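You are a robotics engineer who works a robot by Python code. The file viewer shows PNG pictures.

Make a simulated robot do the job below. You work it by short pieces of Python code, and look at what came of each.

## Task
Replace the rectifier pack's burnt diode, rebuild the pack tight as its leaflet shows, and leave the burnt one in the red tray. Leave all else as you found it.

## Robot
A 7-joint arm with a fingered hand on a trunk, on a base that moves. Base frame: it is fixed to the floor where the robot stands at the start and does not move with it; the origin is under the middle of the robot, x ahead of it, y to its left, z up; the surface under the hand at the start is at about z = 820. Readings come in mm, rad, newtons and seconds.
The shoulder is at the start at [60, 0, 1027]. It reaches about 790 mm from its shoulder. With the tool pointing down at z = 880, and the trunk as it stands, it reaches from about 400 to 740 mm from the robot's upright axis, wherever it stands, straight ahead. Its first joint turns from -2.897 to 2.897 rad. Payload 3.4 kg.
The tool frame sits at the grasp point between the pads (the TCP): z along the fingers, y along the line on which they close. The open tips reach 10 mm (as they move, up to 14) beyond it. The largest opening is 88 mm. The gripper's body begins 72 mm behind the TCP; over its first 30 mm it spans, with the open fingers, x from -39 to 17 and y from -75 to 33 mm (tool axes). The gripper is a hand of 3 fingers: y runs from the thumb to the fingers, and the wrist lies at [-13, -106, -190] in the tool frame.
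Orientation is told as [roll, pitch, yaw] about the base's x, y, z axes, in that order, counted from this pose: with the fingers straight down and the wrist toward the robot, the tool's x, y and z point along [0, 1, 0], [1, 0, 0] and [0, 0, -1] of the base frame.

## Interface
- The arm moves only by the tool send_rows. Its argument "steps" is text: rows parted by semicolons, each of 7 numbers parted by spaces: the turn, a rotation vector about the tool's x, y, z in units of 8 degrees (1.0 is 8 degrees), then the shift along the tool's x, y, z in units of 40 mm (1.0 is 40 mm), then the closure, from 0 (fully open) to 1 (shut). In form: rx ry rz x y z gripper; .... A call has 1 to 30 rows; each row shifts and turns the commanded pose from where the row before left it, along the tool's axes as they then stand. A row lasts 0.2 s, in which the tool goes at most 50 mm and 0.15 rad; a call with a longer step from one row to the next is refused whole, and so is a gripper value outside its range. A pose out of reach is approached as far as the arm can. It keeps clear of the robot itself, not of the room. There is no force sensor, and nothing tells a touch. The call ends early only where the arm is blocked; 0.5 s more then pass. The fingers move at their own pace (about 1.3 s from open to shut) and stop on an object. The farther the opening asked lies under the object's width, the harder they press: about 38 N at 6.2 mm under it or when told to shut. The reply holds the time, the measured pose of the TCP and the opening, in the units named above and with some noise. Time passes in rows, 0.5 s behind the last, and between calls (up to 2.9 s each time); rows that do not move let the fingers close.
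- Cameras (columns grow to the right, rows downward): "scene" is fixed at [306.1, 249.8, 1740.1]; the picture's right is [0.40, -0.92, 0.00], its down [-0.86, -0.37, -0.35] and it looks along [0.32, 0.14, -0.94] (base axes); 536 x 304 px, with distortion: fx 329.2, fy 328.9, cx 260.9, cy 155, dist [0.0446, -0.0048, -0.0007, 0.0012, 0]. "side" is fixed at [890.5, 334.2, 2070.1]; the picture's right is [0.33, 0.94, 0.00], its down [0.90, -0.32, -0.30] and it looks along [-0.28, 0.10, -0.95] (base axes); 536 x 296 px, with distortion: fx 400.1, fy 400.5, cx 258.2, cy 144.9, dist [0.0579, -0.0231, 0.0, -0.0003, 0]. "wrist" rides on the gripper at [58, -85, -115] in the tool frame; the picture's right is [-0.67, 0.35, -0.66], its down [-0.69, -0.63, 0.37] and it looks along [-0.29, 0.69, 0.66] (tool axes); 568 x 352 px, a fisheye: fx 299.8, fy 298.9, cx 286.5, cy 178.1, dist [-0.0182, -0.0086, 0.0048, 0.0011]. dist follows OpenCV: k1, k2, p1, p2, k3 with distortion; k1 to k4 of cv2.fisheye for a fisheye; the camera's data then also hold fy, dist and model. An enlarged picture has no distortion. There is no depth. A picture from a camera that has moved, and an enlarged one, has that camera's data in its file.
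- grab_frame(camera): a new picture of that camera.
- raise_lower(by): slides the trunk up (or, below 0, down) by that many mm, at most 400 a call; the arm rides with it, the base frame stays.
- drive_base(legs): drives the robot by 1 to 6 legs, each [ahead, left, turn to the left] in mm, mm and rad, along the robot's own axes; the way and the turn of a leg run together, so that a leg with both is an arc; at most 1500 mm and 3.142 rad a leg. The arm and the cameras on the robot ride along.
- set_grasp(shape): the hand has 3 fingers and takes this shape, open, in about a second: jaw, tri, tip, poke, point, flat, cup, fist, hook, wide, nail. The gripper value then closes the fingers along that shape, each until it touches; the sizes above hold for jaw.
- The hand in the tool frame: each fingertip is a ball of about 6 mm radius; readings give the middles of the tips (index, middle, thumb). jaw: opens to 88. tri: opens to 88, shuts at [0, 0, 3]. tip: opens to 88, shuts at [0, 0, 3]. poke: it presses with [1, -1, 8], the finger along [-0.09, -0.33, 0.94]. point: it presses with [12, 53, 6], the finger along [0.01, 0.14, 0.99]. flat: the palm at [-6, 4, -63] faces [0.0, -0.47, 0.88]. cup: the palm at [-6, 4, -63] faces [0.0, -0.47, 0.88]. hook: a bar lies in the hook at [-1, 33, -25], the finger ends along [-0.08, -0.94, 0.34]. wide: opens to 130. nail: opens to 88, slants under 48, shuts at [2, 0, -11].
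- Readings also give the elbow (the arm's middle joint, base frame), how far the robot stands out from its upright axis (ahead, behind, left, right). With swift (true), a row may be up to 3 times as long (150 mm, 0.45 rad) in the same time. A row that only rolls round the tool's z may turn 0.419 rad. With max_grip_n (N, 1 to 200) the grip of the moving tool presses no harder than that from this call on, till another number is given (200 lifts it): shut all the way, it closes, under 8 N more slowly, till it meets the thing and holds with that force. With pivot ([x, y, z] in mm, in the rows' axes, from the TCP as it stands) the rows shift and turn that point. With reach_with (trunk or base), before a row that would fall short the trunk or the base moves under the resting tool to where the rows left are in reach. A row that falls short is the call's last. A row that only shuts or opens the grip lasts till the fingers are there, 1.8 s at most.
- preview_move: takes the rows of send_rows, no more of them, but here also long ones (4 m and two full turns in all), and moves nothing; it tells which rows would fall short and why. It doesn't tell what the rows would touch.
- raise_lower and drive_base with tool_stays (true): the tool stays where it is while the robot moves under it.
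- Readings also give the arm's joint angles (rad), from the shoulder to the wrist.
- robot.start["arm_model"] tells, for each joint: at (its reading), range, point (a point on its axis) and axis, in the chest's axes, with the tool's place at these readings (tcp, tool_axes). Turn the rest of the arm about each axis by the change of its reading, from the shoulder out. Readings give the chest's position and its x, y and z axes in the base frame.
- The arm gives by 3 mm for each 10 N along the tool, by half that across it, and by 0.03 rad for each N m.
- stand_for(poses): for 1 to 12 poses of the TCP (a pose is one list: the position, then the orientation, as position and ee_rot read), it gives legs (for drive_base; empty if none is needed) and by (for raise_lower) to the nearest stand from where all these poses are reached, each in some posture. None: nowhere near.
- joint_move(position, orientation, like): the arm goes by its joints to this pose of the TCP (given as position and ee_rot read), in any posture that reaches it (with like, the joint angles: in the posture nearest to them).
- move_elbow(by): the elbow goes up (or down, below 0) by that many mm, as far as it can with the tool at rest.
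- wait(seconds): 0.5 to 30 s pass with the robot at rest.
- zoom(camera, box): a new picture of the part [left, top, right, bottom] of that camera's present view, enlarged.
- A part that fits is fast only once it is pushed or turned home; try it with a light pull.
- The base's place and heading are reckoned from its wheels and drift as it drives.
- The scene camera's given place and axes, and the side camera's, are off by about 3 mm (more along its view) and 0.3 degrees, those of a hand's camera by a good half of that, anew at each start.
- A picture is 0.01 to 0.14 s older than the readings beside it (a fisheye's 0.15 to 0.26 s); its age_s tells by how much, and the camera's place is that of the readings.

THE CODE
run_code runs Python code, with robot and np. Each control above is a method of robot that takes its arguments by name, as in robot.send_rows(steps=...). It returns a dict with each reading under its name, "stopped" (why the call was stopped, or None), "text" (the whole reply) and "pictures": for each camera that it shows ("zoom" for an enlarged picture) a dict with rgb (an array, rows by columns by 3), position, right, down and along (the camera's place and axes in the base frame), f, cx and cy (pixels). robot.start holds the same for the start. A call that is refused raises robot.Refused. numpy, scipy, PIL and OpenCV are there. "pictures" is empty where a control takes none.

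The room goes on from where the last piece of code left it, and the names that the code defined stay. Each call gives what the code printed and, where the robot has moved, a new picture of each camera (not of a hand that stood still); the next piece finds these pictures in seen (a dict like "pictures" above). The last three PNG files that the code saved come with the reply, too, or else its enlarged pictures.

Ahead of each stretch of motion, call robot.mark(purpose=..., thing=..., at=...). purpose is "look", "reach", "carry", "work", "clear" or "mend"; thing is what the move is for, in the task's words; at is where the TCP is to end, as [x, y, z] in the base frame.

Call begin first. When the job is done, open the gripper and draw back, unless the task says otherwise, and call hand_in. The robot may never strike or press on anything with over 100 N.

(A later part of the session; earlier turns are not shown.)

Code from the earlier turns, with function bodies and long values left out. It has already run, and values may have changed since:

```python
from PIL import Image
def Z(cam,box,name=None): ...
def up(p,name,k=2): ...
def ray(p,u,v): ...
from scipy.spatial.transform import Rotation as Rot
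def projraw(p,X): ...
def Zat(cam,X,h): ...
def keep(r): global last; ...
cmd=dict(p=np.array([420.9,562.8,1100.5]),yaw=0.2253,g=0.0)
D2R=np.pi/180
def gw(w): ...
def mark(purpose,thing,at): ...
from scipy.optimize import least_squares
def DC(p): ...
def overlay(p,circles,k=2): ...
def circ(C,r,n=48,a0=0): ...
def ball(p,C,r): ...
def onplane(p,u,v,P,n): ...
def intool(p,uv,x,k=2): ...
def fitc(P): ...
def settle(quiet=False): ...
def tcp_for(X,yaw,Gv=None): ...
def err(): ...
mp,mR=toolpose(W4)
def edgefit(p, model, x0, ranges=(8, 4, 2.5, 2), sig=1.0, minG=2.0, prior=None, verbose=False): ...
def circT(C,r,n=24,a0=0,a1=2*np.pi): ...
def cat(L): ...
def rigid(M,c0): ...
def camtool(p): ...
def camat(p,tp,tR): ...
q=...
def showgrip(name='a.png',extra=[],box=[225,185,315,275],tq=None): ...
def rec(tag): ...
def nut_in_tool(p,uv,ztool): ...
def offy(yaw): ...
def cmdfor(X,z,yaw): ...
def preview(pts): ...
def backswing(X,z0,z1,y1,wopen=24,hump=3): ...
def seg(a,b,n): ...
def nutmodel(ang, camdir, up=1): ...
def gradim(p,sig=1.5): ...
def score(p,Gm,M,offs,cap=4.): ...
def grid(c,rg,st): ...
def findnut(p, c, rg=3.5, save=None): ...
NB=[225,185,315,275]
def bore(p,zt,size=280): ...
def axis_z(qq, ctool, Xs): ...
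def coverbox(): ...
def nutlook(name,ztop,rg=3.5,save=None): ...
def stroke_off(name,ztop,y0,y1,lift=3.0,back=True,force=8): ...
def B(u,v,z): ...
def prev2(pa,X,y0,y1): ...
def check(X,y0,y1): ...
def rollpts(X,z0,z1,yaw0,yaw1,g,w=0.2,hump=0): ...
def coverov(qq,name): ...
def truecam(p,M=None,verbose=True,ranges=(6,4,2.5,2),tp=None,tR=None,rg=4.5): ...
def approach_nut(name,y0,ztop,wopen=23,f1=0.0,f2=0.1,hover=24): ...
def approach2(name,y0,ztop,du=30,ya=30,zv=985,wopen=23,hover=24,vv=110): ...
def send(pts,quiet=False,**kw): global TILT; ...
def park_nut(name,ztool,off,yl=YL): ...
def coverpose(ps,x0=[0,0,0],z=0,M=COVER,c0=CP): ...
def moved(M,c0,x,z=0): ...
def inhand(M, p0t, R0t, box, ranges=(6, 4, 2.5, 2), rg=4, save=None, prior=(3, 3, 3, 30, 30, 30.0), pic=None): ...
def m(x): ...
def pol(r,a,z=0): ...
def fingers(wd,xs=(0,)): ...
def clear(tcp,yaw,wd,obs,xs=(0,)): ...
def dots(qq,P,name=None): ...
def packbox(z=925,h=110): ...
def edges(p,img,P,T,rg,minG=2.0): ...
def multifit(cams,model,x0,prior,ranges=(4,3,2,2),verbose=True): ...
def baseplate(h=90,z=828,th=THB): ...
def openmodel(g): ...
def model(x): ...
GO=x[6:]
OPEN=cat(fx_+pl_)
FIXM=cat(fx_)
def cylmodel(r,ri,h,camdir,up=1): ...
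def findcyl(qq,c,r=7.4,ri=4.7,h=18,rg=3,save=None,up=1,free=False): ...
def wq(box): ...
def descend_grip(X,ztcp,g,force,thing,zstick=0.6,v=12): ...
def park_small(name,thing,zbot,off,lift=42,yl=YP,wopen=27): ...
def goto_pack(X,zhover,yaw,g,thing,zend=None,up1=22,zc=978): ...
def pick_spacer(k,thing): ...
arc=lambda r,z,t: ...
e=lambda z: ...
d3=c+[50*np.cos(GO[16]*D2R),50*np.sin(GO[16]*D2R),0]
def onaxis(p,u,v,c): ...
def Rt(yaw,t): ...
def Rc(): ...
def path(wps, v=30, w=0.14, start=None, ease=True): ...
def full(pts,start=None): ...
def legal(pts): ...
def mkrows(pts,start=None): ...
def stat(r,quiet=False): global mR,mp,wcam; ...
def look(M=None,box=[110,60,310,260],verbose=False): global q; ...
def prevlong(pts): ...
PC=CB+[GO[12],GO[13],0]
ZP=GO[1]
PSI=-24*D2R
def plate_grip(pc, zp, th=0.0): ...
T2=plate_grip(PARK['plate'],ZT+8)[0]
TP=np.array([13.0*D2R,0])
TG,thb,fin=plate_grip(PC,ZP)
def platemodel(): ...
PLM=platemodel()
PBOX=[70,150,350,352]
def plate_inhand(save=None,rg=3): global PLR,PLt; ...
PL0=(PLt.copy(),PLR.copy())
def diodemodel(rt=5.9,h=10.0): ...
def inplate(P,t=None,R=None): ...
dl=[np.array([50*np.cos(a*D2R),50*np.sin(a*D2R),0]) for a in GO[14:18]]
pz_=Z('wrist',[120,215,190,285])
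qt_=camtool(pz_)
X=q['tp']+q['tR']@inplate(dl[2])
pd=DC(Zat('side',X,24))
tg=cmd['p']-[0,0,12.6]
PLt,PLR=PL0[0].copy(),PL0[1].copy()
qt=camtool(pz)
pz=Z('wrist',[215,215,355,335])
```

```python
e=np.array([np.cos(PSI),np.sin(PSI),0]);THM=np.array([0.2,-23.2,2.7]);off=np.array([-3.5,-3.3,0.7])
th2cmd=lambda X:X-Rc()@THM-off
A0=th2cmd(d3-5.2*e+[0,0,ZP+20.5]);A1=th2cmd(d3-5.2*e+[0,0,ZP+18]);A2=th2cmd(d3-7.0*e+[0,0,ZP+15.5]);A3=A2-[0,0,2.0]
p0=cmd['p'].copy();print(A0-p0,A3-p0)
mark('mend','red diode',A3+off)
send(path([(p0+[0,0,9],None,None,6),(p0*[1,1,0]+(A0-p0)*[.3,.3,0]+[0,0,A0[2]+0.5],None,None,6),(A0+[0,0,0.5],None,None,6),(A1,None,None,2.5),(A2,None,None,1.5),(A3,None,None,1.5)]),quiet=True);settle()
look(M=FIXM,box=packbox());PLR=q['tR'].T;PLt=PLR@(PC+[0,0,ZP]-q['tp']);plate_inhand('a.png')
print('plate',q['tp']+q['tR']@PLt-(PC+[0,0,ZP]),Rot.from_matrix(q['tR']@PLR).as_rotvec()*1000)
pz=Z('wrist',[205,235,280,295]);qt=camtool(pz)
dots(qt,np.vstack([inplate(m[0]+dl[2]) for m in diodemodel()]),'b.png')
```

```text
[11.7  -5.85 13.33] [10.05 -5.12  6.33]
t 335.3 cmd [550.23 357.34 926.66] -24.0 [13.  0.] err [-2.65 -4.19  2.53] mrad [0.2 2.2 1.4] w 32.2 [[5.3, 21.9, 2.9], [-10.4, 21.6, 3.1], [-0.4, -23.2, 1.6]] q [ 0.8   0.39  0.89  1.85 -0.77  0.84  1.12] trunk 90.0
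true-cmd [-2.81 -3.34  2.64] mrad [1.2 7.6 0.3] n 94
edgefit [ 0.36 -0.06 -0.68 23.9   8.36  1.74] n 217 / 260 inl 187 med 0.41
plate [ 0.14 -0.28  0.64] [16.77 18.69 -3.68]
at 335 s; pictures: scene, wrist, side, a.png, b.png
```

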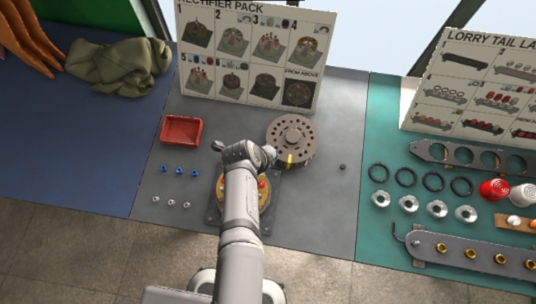

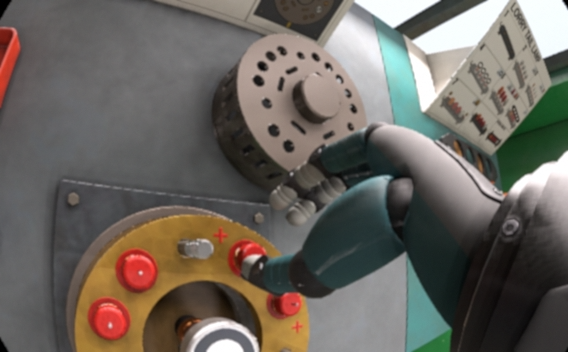

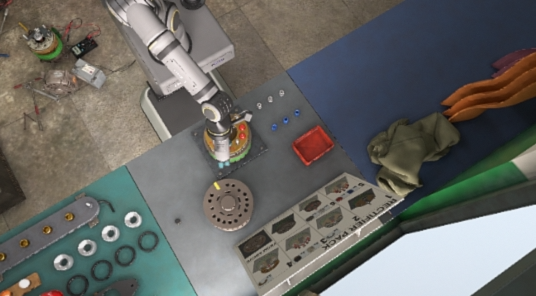

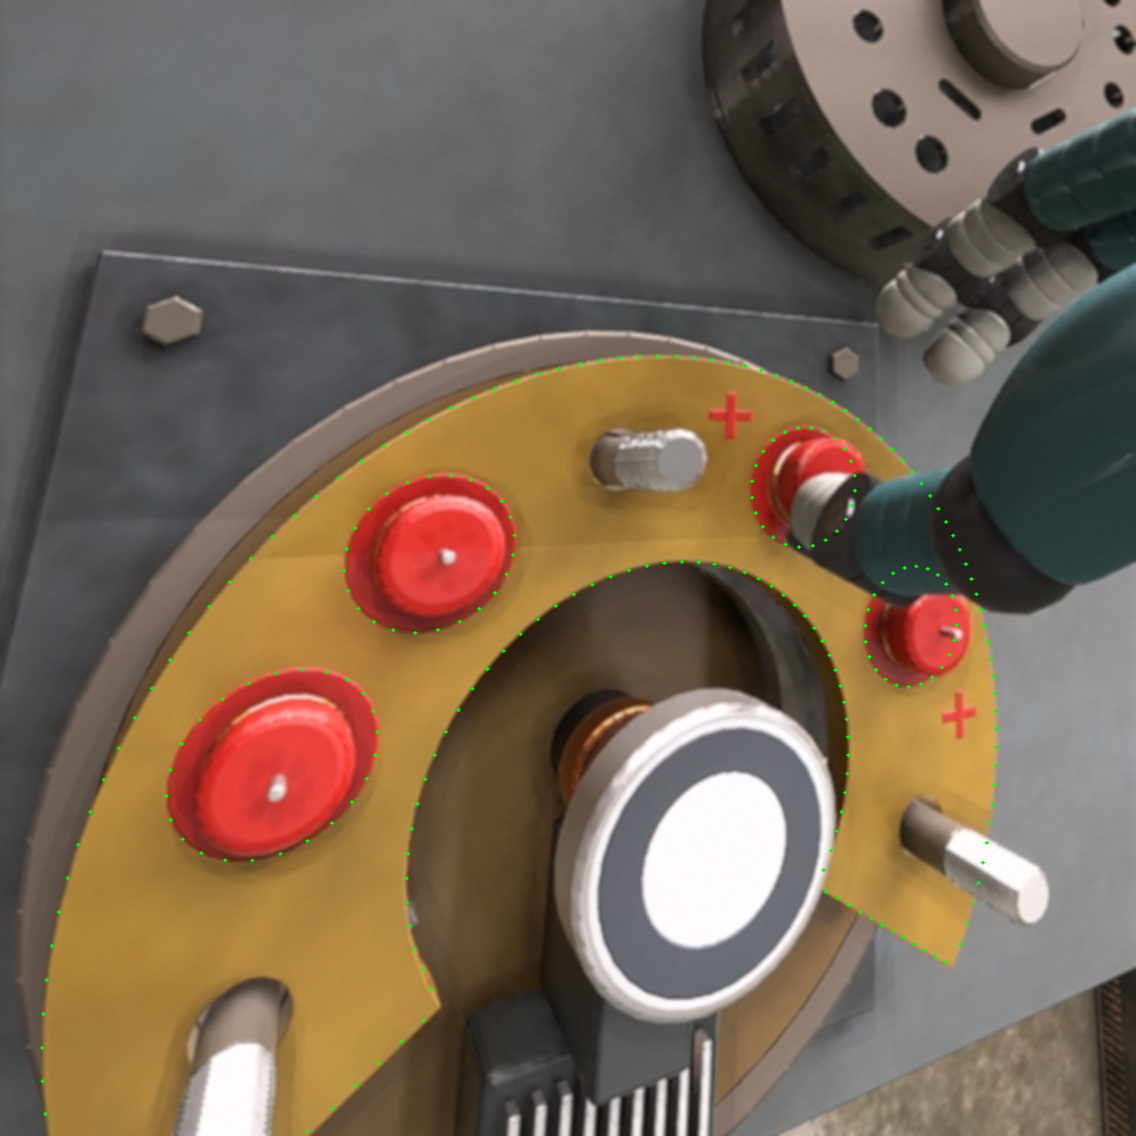

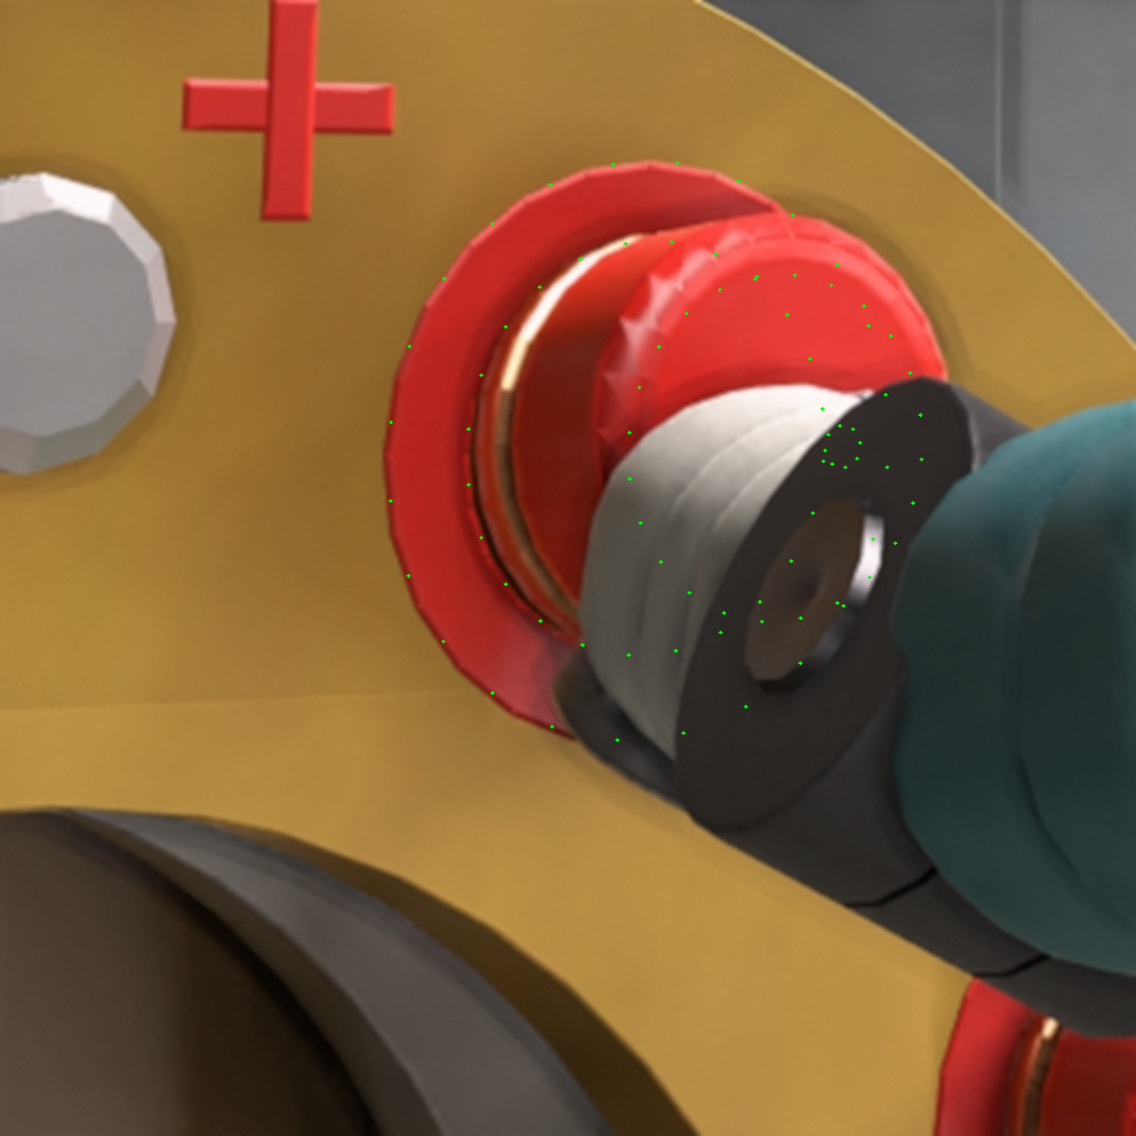

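```python
def d3tilt(save='b.png'):
    global PLR,PLt
    look(M=FIXM,box=packbox());PLR=q['tR'].T;PLt=PLR@(PC+[0,0,ZP]-q['tp']);plate_inhand()
    print('plate',q['tp']+q['tR']@PLt-(PC+[0,0,ZP]),Rot.from_matrix(q['tR']@PLR).as_rotvec()*1000)
    pr=robot.grab_frame(camera='wrist')['pictures']['wrist'];u,v=projraw(pr,mp+mR@inplate(dl[2]+[0,0,5]))
    pz=Z('wrist',[int(u-30),int(v-30),int(u+30),int(v+30)]);qt=camtool(pz)
    dots(qt,np.vstack([inplate(m[0]+dl[2]) for m in diodemodel()]),save);return qt
tg=cmd['p']-2.2*e-[0,0,2.0]
mark('mend','red diode',tg+off)
send(path([(tg,None,None,1.2)]),quiet=True);settle()
qt=d3tilt()
```

```text
t 337.1 cmd [548.22 358.24 924.66] -24.0 [13.  0.] err [-3.46 -3.51  1.66] mrad [ 1.8  3.8 -0.3] w 31.4 [[5.3, 21.9, 2.9], [-10.4, 21.6, 3.1], [-0.1, -23.4, 2.9]] q [ 0.8   0.39  0.89  1.86 -0.77  0.83  1.13] trunk 90.0
true-cmd [-3.26 -3.62  3.15] mrad [-3.2  5.8 -2.2] n 97
edgefit [ 0.12  0.16  0.04 10.75  2.59  4.16] n 217 / 260 inl 191 med 0.29
plate [-0.22 -0.37 -0.03] [ 5.82  9.15 -4.7 ]
at 337 s; pictures: scene, wrist, side, b.png
```

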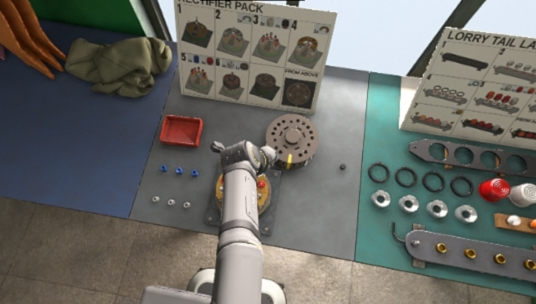

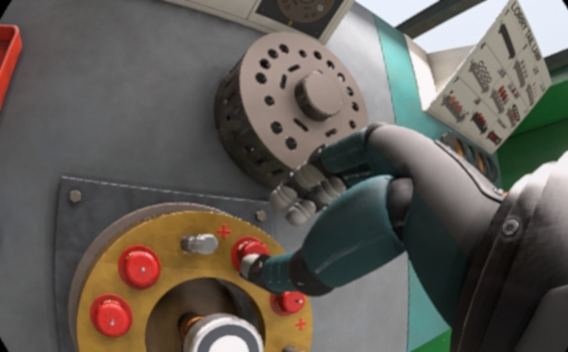

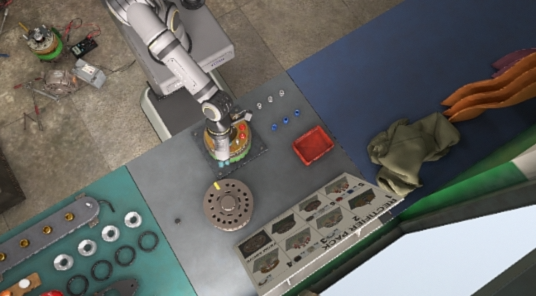

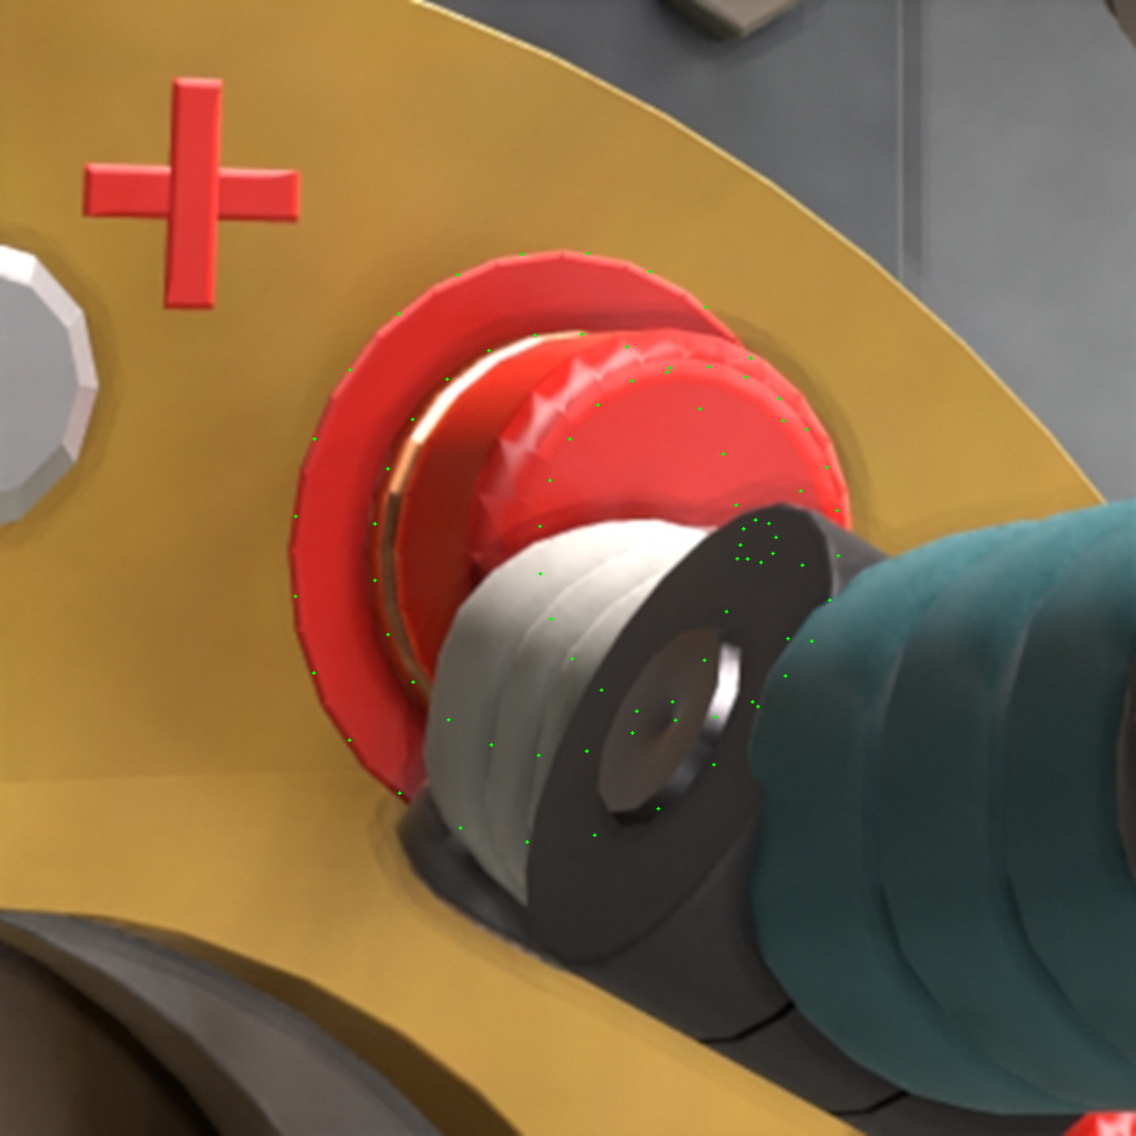

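```python
PS2=14*D2R;T2a=np.array([3.5*D2R,0]);e2=np.array([np.cos(PS2),np.sin(PS2),0]);l2=np.array([-e2[1],e2[0],0])
THM2=np.array([0.0,-34.7,2.4])
hovT=PC+26.4*e2+1.0*l2+[0,0,950]-Rt(PS2,T2a)@THM2
off=np.array([-3.2,-3.6,0.3]);hov=hovT-off;p0=cmd['p'].copy();print(hov-p0)
pa=path([(p0+[0,0,9],None,None,6),(p0+(hov-p0)*[.3,.3,0.9],PSI+0.2,gw(40),None,TP*0.7+T2a*0.3),(hov,PS2,gw(57),None,T2a)],v=15,w=0.14)
print(len(pa),preview(pa))
mark('reach','upper plate',hovT-[0,0,34])
send(pa,quiet=True);settle()
look(M=OPEN,box=packbox(),verbose=True);dots(q,OPEN[0],'a.png')
pz=Z('wrist',[200,225,340,345]);qt=camtool(pz);ft=np.array(last['fingertips'])
Image.fromarray(overlay(qt,[ball(qt,ft[2],6.2)],2)).save('b.png')
```

```text
[-2.22 34.8  25.31]
8 every row is in reach
t 339.8 cmd [546.   393.04 949.98] 14.0 [3.5 0. ] err [-3.35 -3.81  0.47] mrad [ 3.7 -4.  -1.3] w 57.3 [[4.9, 33.2, 3.3], [-9.5, 35.5, 2.9], [0.1, -35.5, 3.2]] q [ 1.16  0.33  1.24  2.   -0.62  0.5   0.42] trunk 90.0
edgefit [ 0.16 -0.71 -1.69  1.86  2.35 -2.82] n 310 / 436 inl 285 med 0.28
true-cmd [-3.57 -3.5   2.16] mrad [ 1.8 -6.4  1.5] n 285
at 340 s; pictures: scene, wrist, side, a.png, b.png
```

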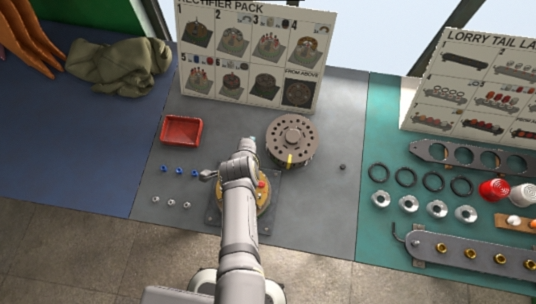

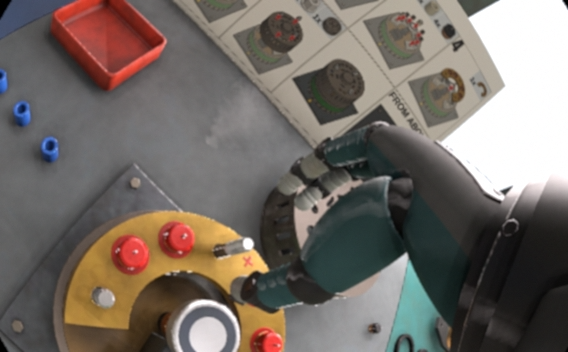

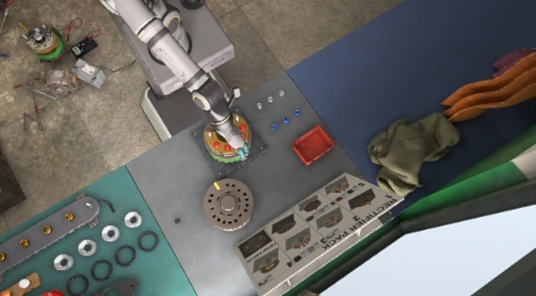

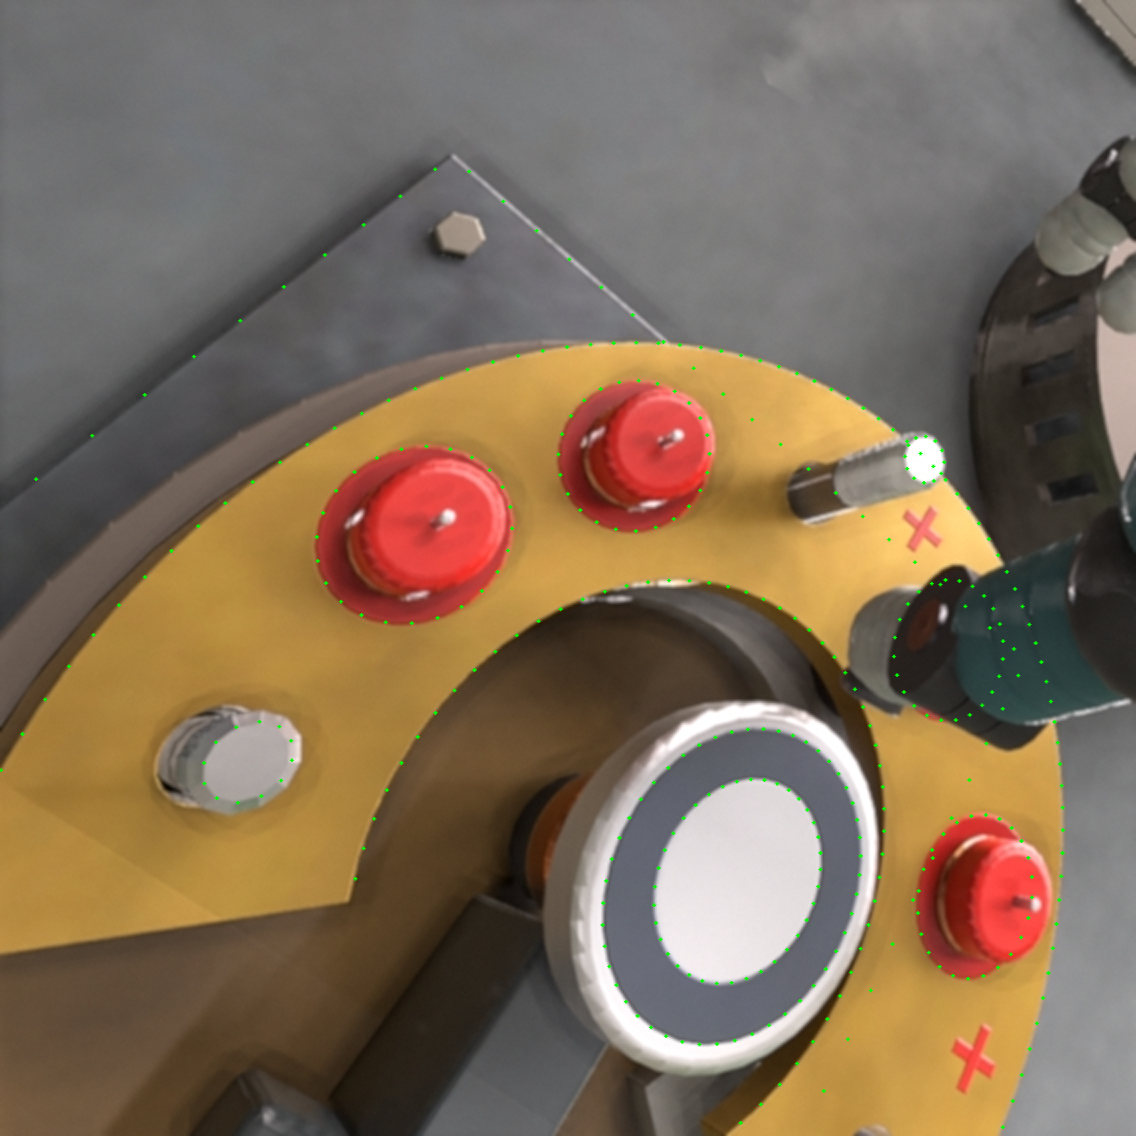

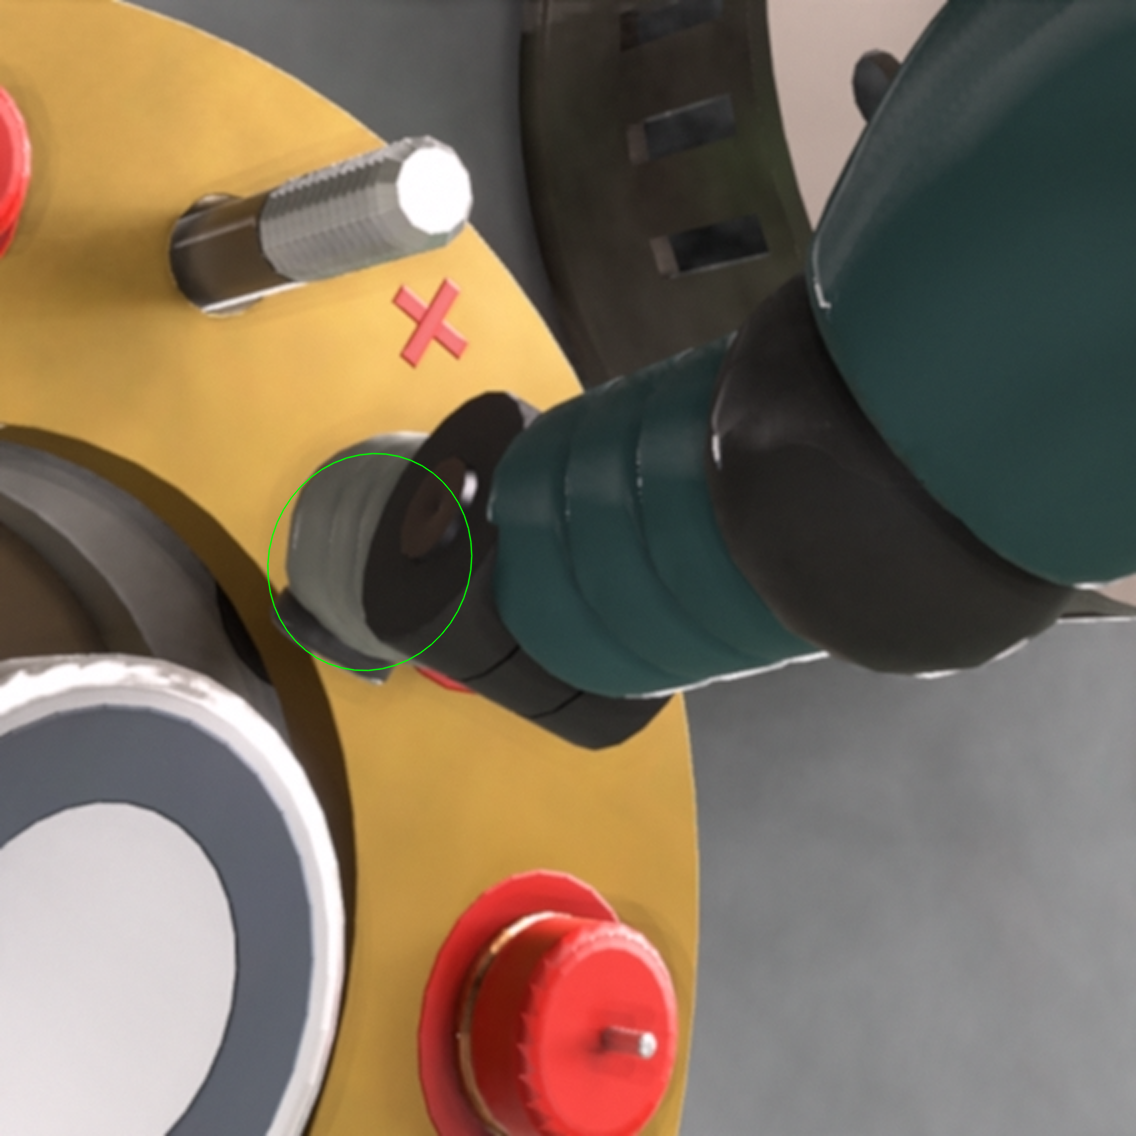

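```python
def onx(qt,u,v,x):
    o,d=ray(qt,u/2,v/2);return o+d*(x-o[0])/d[0]
Hh=onx(qt,433,508,7.4);print('hinge cap',Hh)
for u,v in ((364,590),(372,632),(392,637),(440,590),(470,397),(497,393),(420,455)):
    P=onx(qt,u,v,6.8);print(P,np.linalg.norm(P[1:]-Hh[1:]).round(1))
print('far rim',onx(qt,597,748,-6.8))
print('silhouette of proximal, x=0:',[onx(qt,u,v,0) for u,v in ((580,395),(735,335),(620,696),(825,655))])
print('mcp',onx(qt,890,490,0),onx(qt,930,676,0))
print('nail',onx(qt,275,612,0),onx(qt,382,680,-2))
yz=lambda c,r,x:np.array(c)*[0,1,1]+[x,0,0]+r*np.stack([0*np.arange(48),np.cos(np.arange(48)*2*np.pi/48),np.sin(np.arange(48)*2*np.pi/48)],1)
# least squares for a tube along the proximal phalanx
def raydist(qt,u,v,A,Bp):
    o,d=ray(qt,u/2,v/2);a=(Bp-A)/np.linalg.norm(Bp-A);n=np.cross(d,a);n/=np.linalg.norm(n);return abs((o-A)@n)
A=Hh*[0,1,1];pts=((580,395),(650,366),(735,335),(640,695),(730,675),(825,655))
so=least_squares(lambda x:[raydist(qt,u,v,A,A+[0,np.sin(x[0]),-np.cos(x[0])])-x[1] for u,v in pts],[0,7]);print('prox lean deg (+ toward fingers), radius',so.x[0]/D2R,so.x[1],np.round(so.fun,2))
Bp=A+25*np.array([0,np.sin(so.x[0]),-np.cos(so.x[0])])
Image.fromarray(overlay(qt,[ball(qt,[0.1,-34.7,2.6],6.2),yz(Hh,6.7,6.8),yz(Hh,6.7,-6.8),ball(qt,Bp,8.5)],2)).save('b.png')
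```

```text
hinge cap [  7.4  -39.12 -15.5 ]
[  6.8  -43.13 -11.36] 5.8
[  6.8  -45.79 -14.36] 6.8
[  6.8  -46.24 -16.59] 7.2
[  6.8  -43.88 -19.05] 5.9
[  6.8  -31.2  -12.36] 8.5
[  6.8  -31.43 -15.13] 7.7
[  6.8  -34.64 -10.  ] 7.1
far rim [ -6.8  -44.44 -17.3 ]
silhouette of proximal, x=0: [array([  0.  , -26.25, -11.85]), array([  0.  , -24.61, -24.98]), array([  0.  , -46.09, -27.6 ]), array([ -0.  , -45.  , -41.42])]
mcp [  0.   -36.82 -42.15] [  0.   -46.44 -48.38]
nail [  0.   -38.18  12.  ] [ -2.   -42.41  -1.18]
prox lean deg (+ toward fingers), radius 11.5221465124778 7.632955404771742 [ 0.37  0.2  -0.18 -0.65 -0.14  0.41]
at 340 s; pictures: b.png
```

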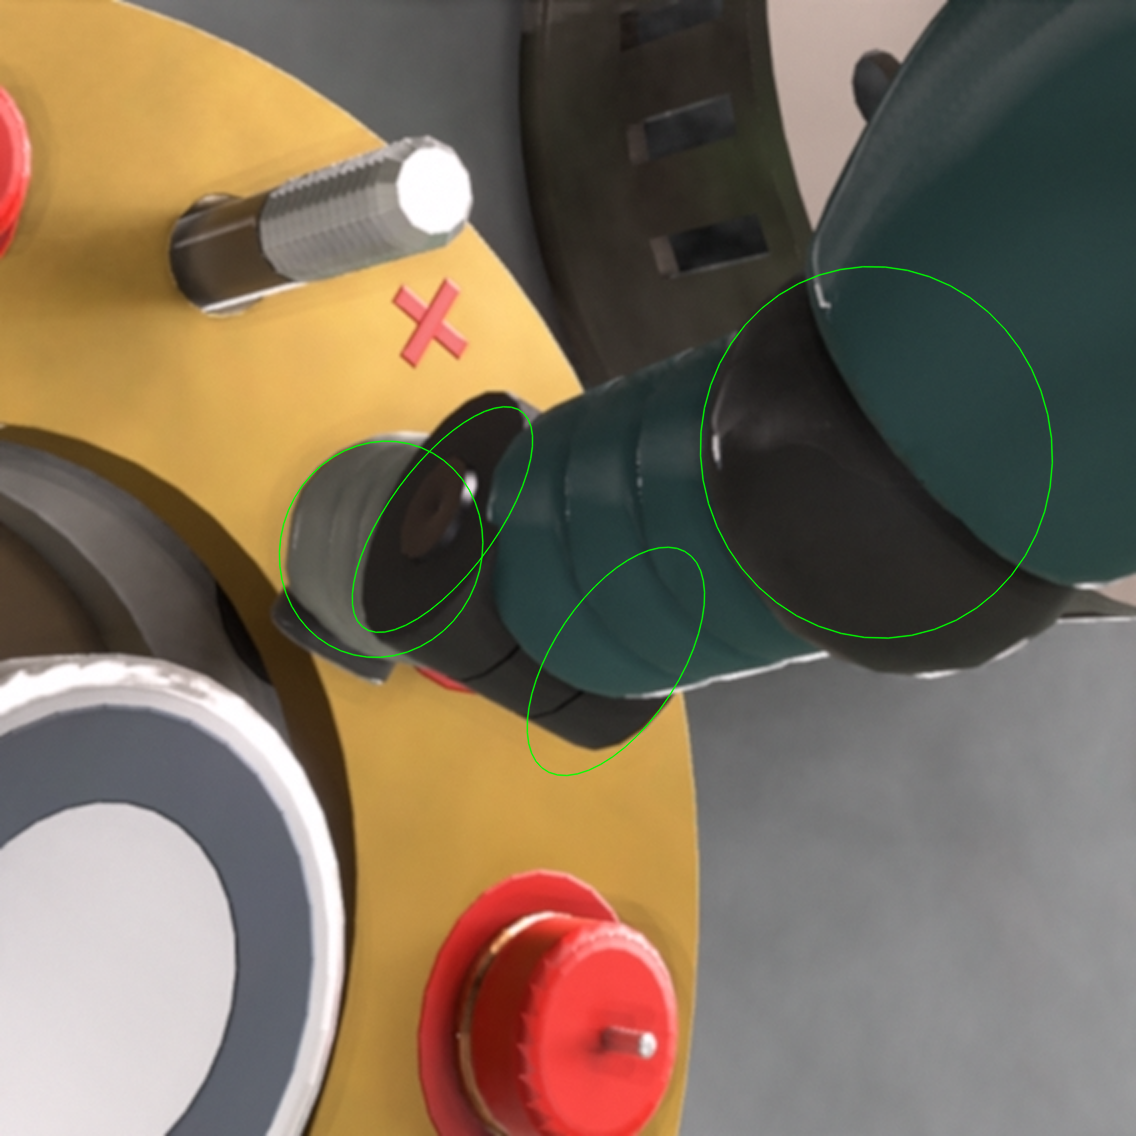

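```python
T2a=np.array([2.2*D2R,0]);THM2=np.array([0.1,-34.8,2.7])
TG2=PC+27.0*e2+1.0*l2+[0,0,ZP+0.3]-Rt(PS2,T2a)@THM2
off=np.array([-3.6,-3.5,1.8]);tg=TG2-off+[0,0,9]
mark('reach','upper plate',TG2)
send(path([(tg,None,None,7,T2a)]),quiet=True);settle()
look(M=OPEN,box=packbox(),verbose=True);dots(q,OPEN[0],'a.png')
X=q['tp']+q['tR']@THM2-PC;print('thumb along',X@e2,'lat',X@l2,'z',X[2]-ZP)
look(M=FIXM,box=packbox(),verbose=True)
X=q['tp']+q['tR']@THM2-PC;print('thumb along',X@e2,'lat',X@l2,'z',X[2]-ZP)
pz=Z('wrist',[190,245,290,345]);qt=camtool(pz)
Image.fromarray(overlay(qt,[ball(qt,THM2,6.2)],2)).save('b.png')
```

```text
t 341.8 cmd [547.1  393.01 925.31] 14.0 [2.2 0. ] err [-2.23 -4.55  0.6 ] mrad [ 3.2  3.1 -0.1] w 57.3 [[4.9, 33.2, 3.3], [-9.5, 35.5, 2.9], [0.1, -35.5, 3.2]] q [ 1.06  0.35  1.12  2.04 -0.71  0.41  0.5 ] trunk 90.0
edgefit [-0.22 -0.08 -0.91  0.44  4.05 -2.45] n 267 / 436 inl 245 med 0.34
true-cmd [-3.46 -4.17  1.51] mrad [ 2.8 -1.   2.4] n 245
thumb along 26.978795717595375 lat 0.23980308764078728 z 8.953994570194482
edgefit [-0.06 -0.09 -0.54  1.39 -3.6  -2.2 ] n 115 / 200 inl 107 med 0.25
true-cmd [-3.61 -4.16  1.14] mrad [1.8 6.7 2.1] n 107
thumb along 26.818762090995982 lat 0.2938904659629413 z 8.848916433135628
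at 342 s; pictures: scene, wrist, side, a.png, b.png
```

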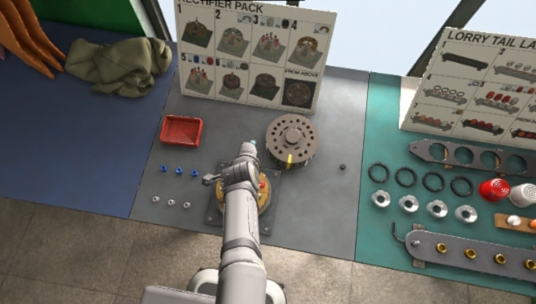

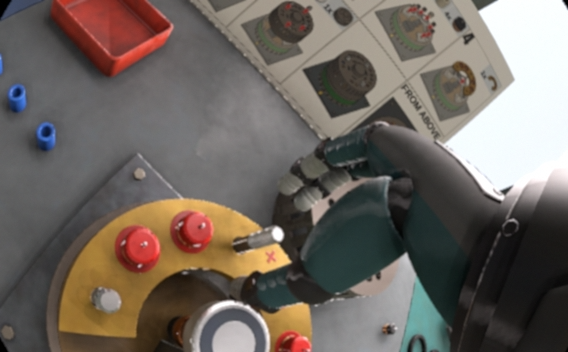

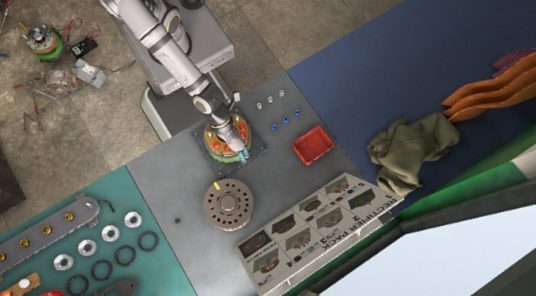

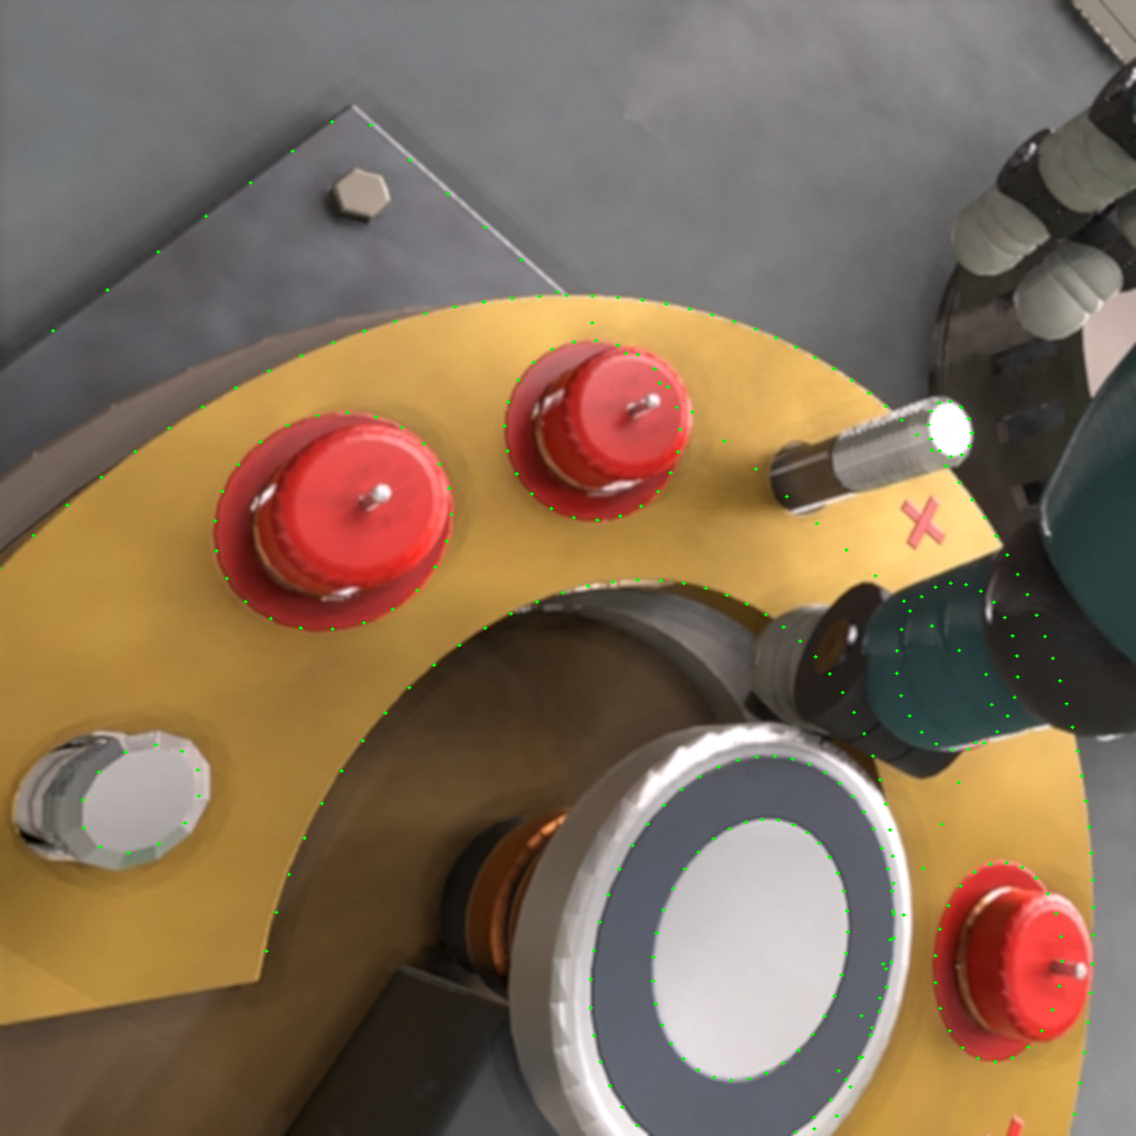

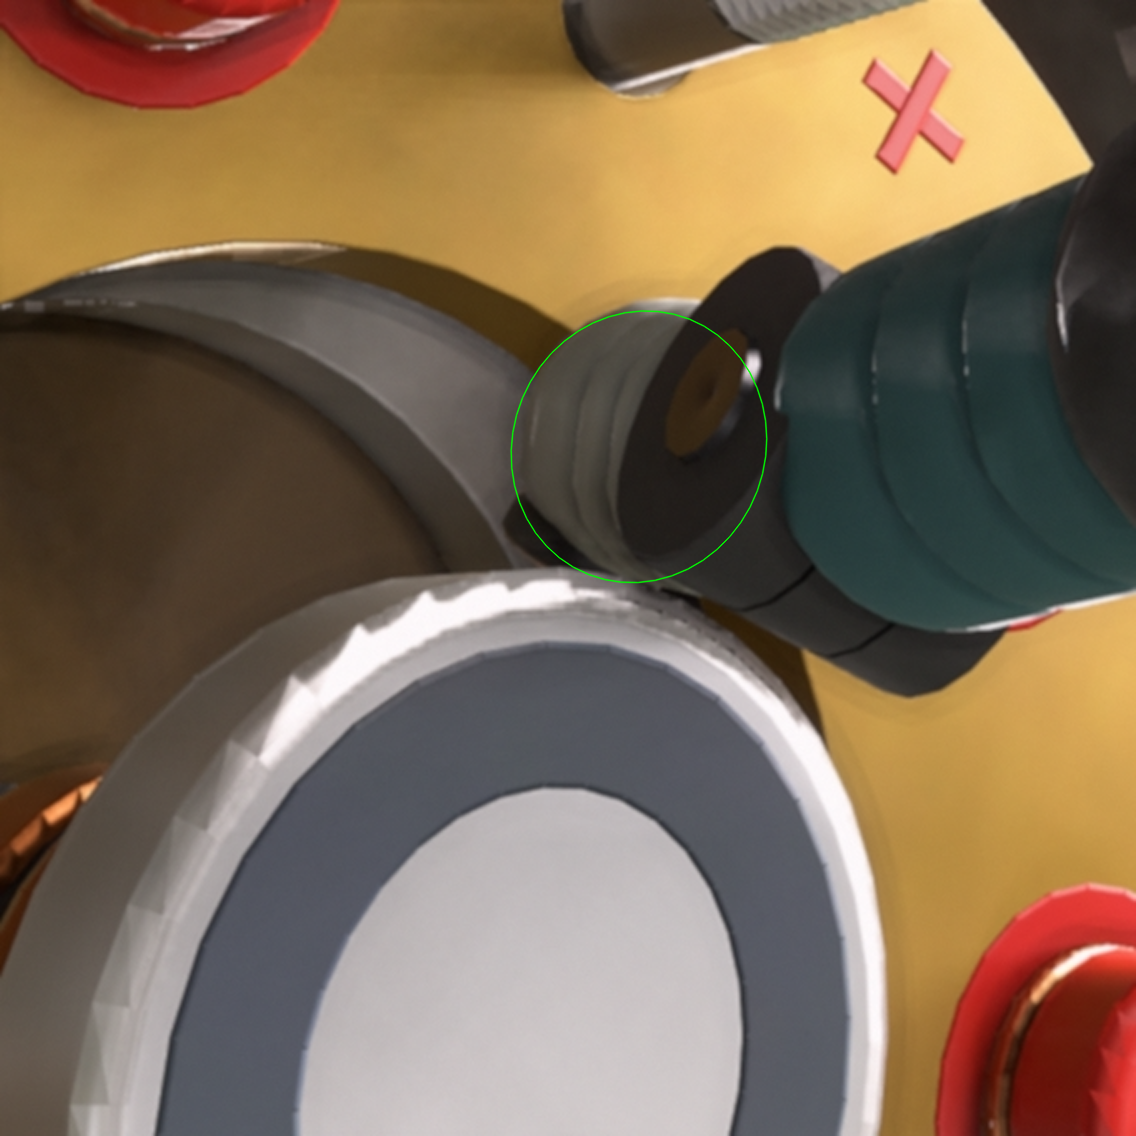

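```python
tg=cmd['p']+0.7*l2+0.1*e2-[0,0,8.6]
mark('reach','upper plate',TG2)
send(path([(tg,None,None,3)])+[(tg,PS2,cmd['g']),(tg,PS2,1.0)],quiet=True,max_grip_n=9);settle()
def tips():
    ft=np.array(last['fingertips'])
    for nm,P in (('idx',ft[0]),('mid',ft[1]),('thumb',ft[2])):
        X=q['tp']+q['tR']@P-PC;print(nm,'along %.1f lat %.1f r %.1f z %.1f'%(X@e2,X@l2,np.hypot(*X[:2]),X[2]-ZP))
PBOX=[30,165,330,352]
look(M=FIXM,box=packbox(),verbose=True);tips()
PLR=q['tR'].T;PLt=PLR@(PC+[0,0,ZP]-q['tp']);plate_inhand('a.png');PL0=(PLt.copy(),PLR.copy())
print('plate',q['tp']+q['tR']@PLt-(PC+[0,0,ZP]),Rot.from_matrix(q['tR']@PLR).as_rotvec()*1000)
up(Z('wrist',[195,195,335,335]),'b.png',2)
```

```text
t 346.1 cmd [547.03 393.71 916.71] 14.0 [2.2 0. ] err [-2.51 -3.51  1.16] mrad [2.3 2.8 0.4] w 21.2 [[6.3, 5.8, 4.7], [-9.5, 7.3, 3.8], [-0.2, -33.7, 2.6]] q [ 1.01  0.36  1.07  2.05 -0.74  0.39  0.54] trunk 90.0
edgefit [ 0.36 -0.17 -0.8   0.94 -4.02 -1.7 ] n 104 / 200 inl 95 med 0.28
true-cmd [-3.62 -3.05  1.97] mrad [1.3 6.9 2.1] n 95
idx along 67.6 lat 8.4 r 68.2 z -2.7
mid along 69.2 lat -7.4 r 69.6 z -1.9
thumb along 28.3 lat 1.8 r 28.3 z 1.1
edgefit [ 0.47 -0.17 -0.3  -4.44  9.77  2.17] n 205 / 260 inl 186 med 0.28
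plate [-0.15  0.6   0.3 ] [10.46 -1.94 -2.62]
at 346 s; pictures: scene, wrist, side, a.png, b.png
```

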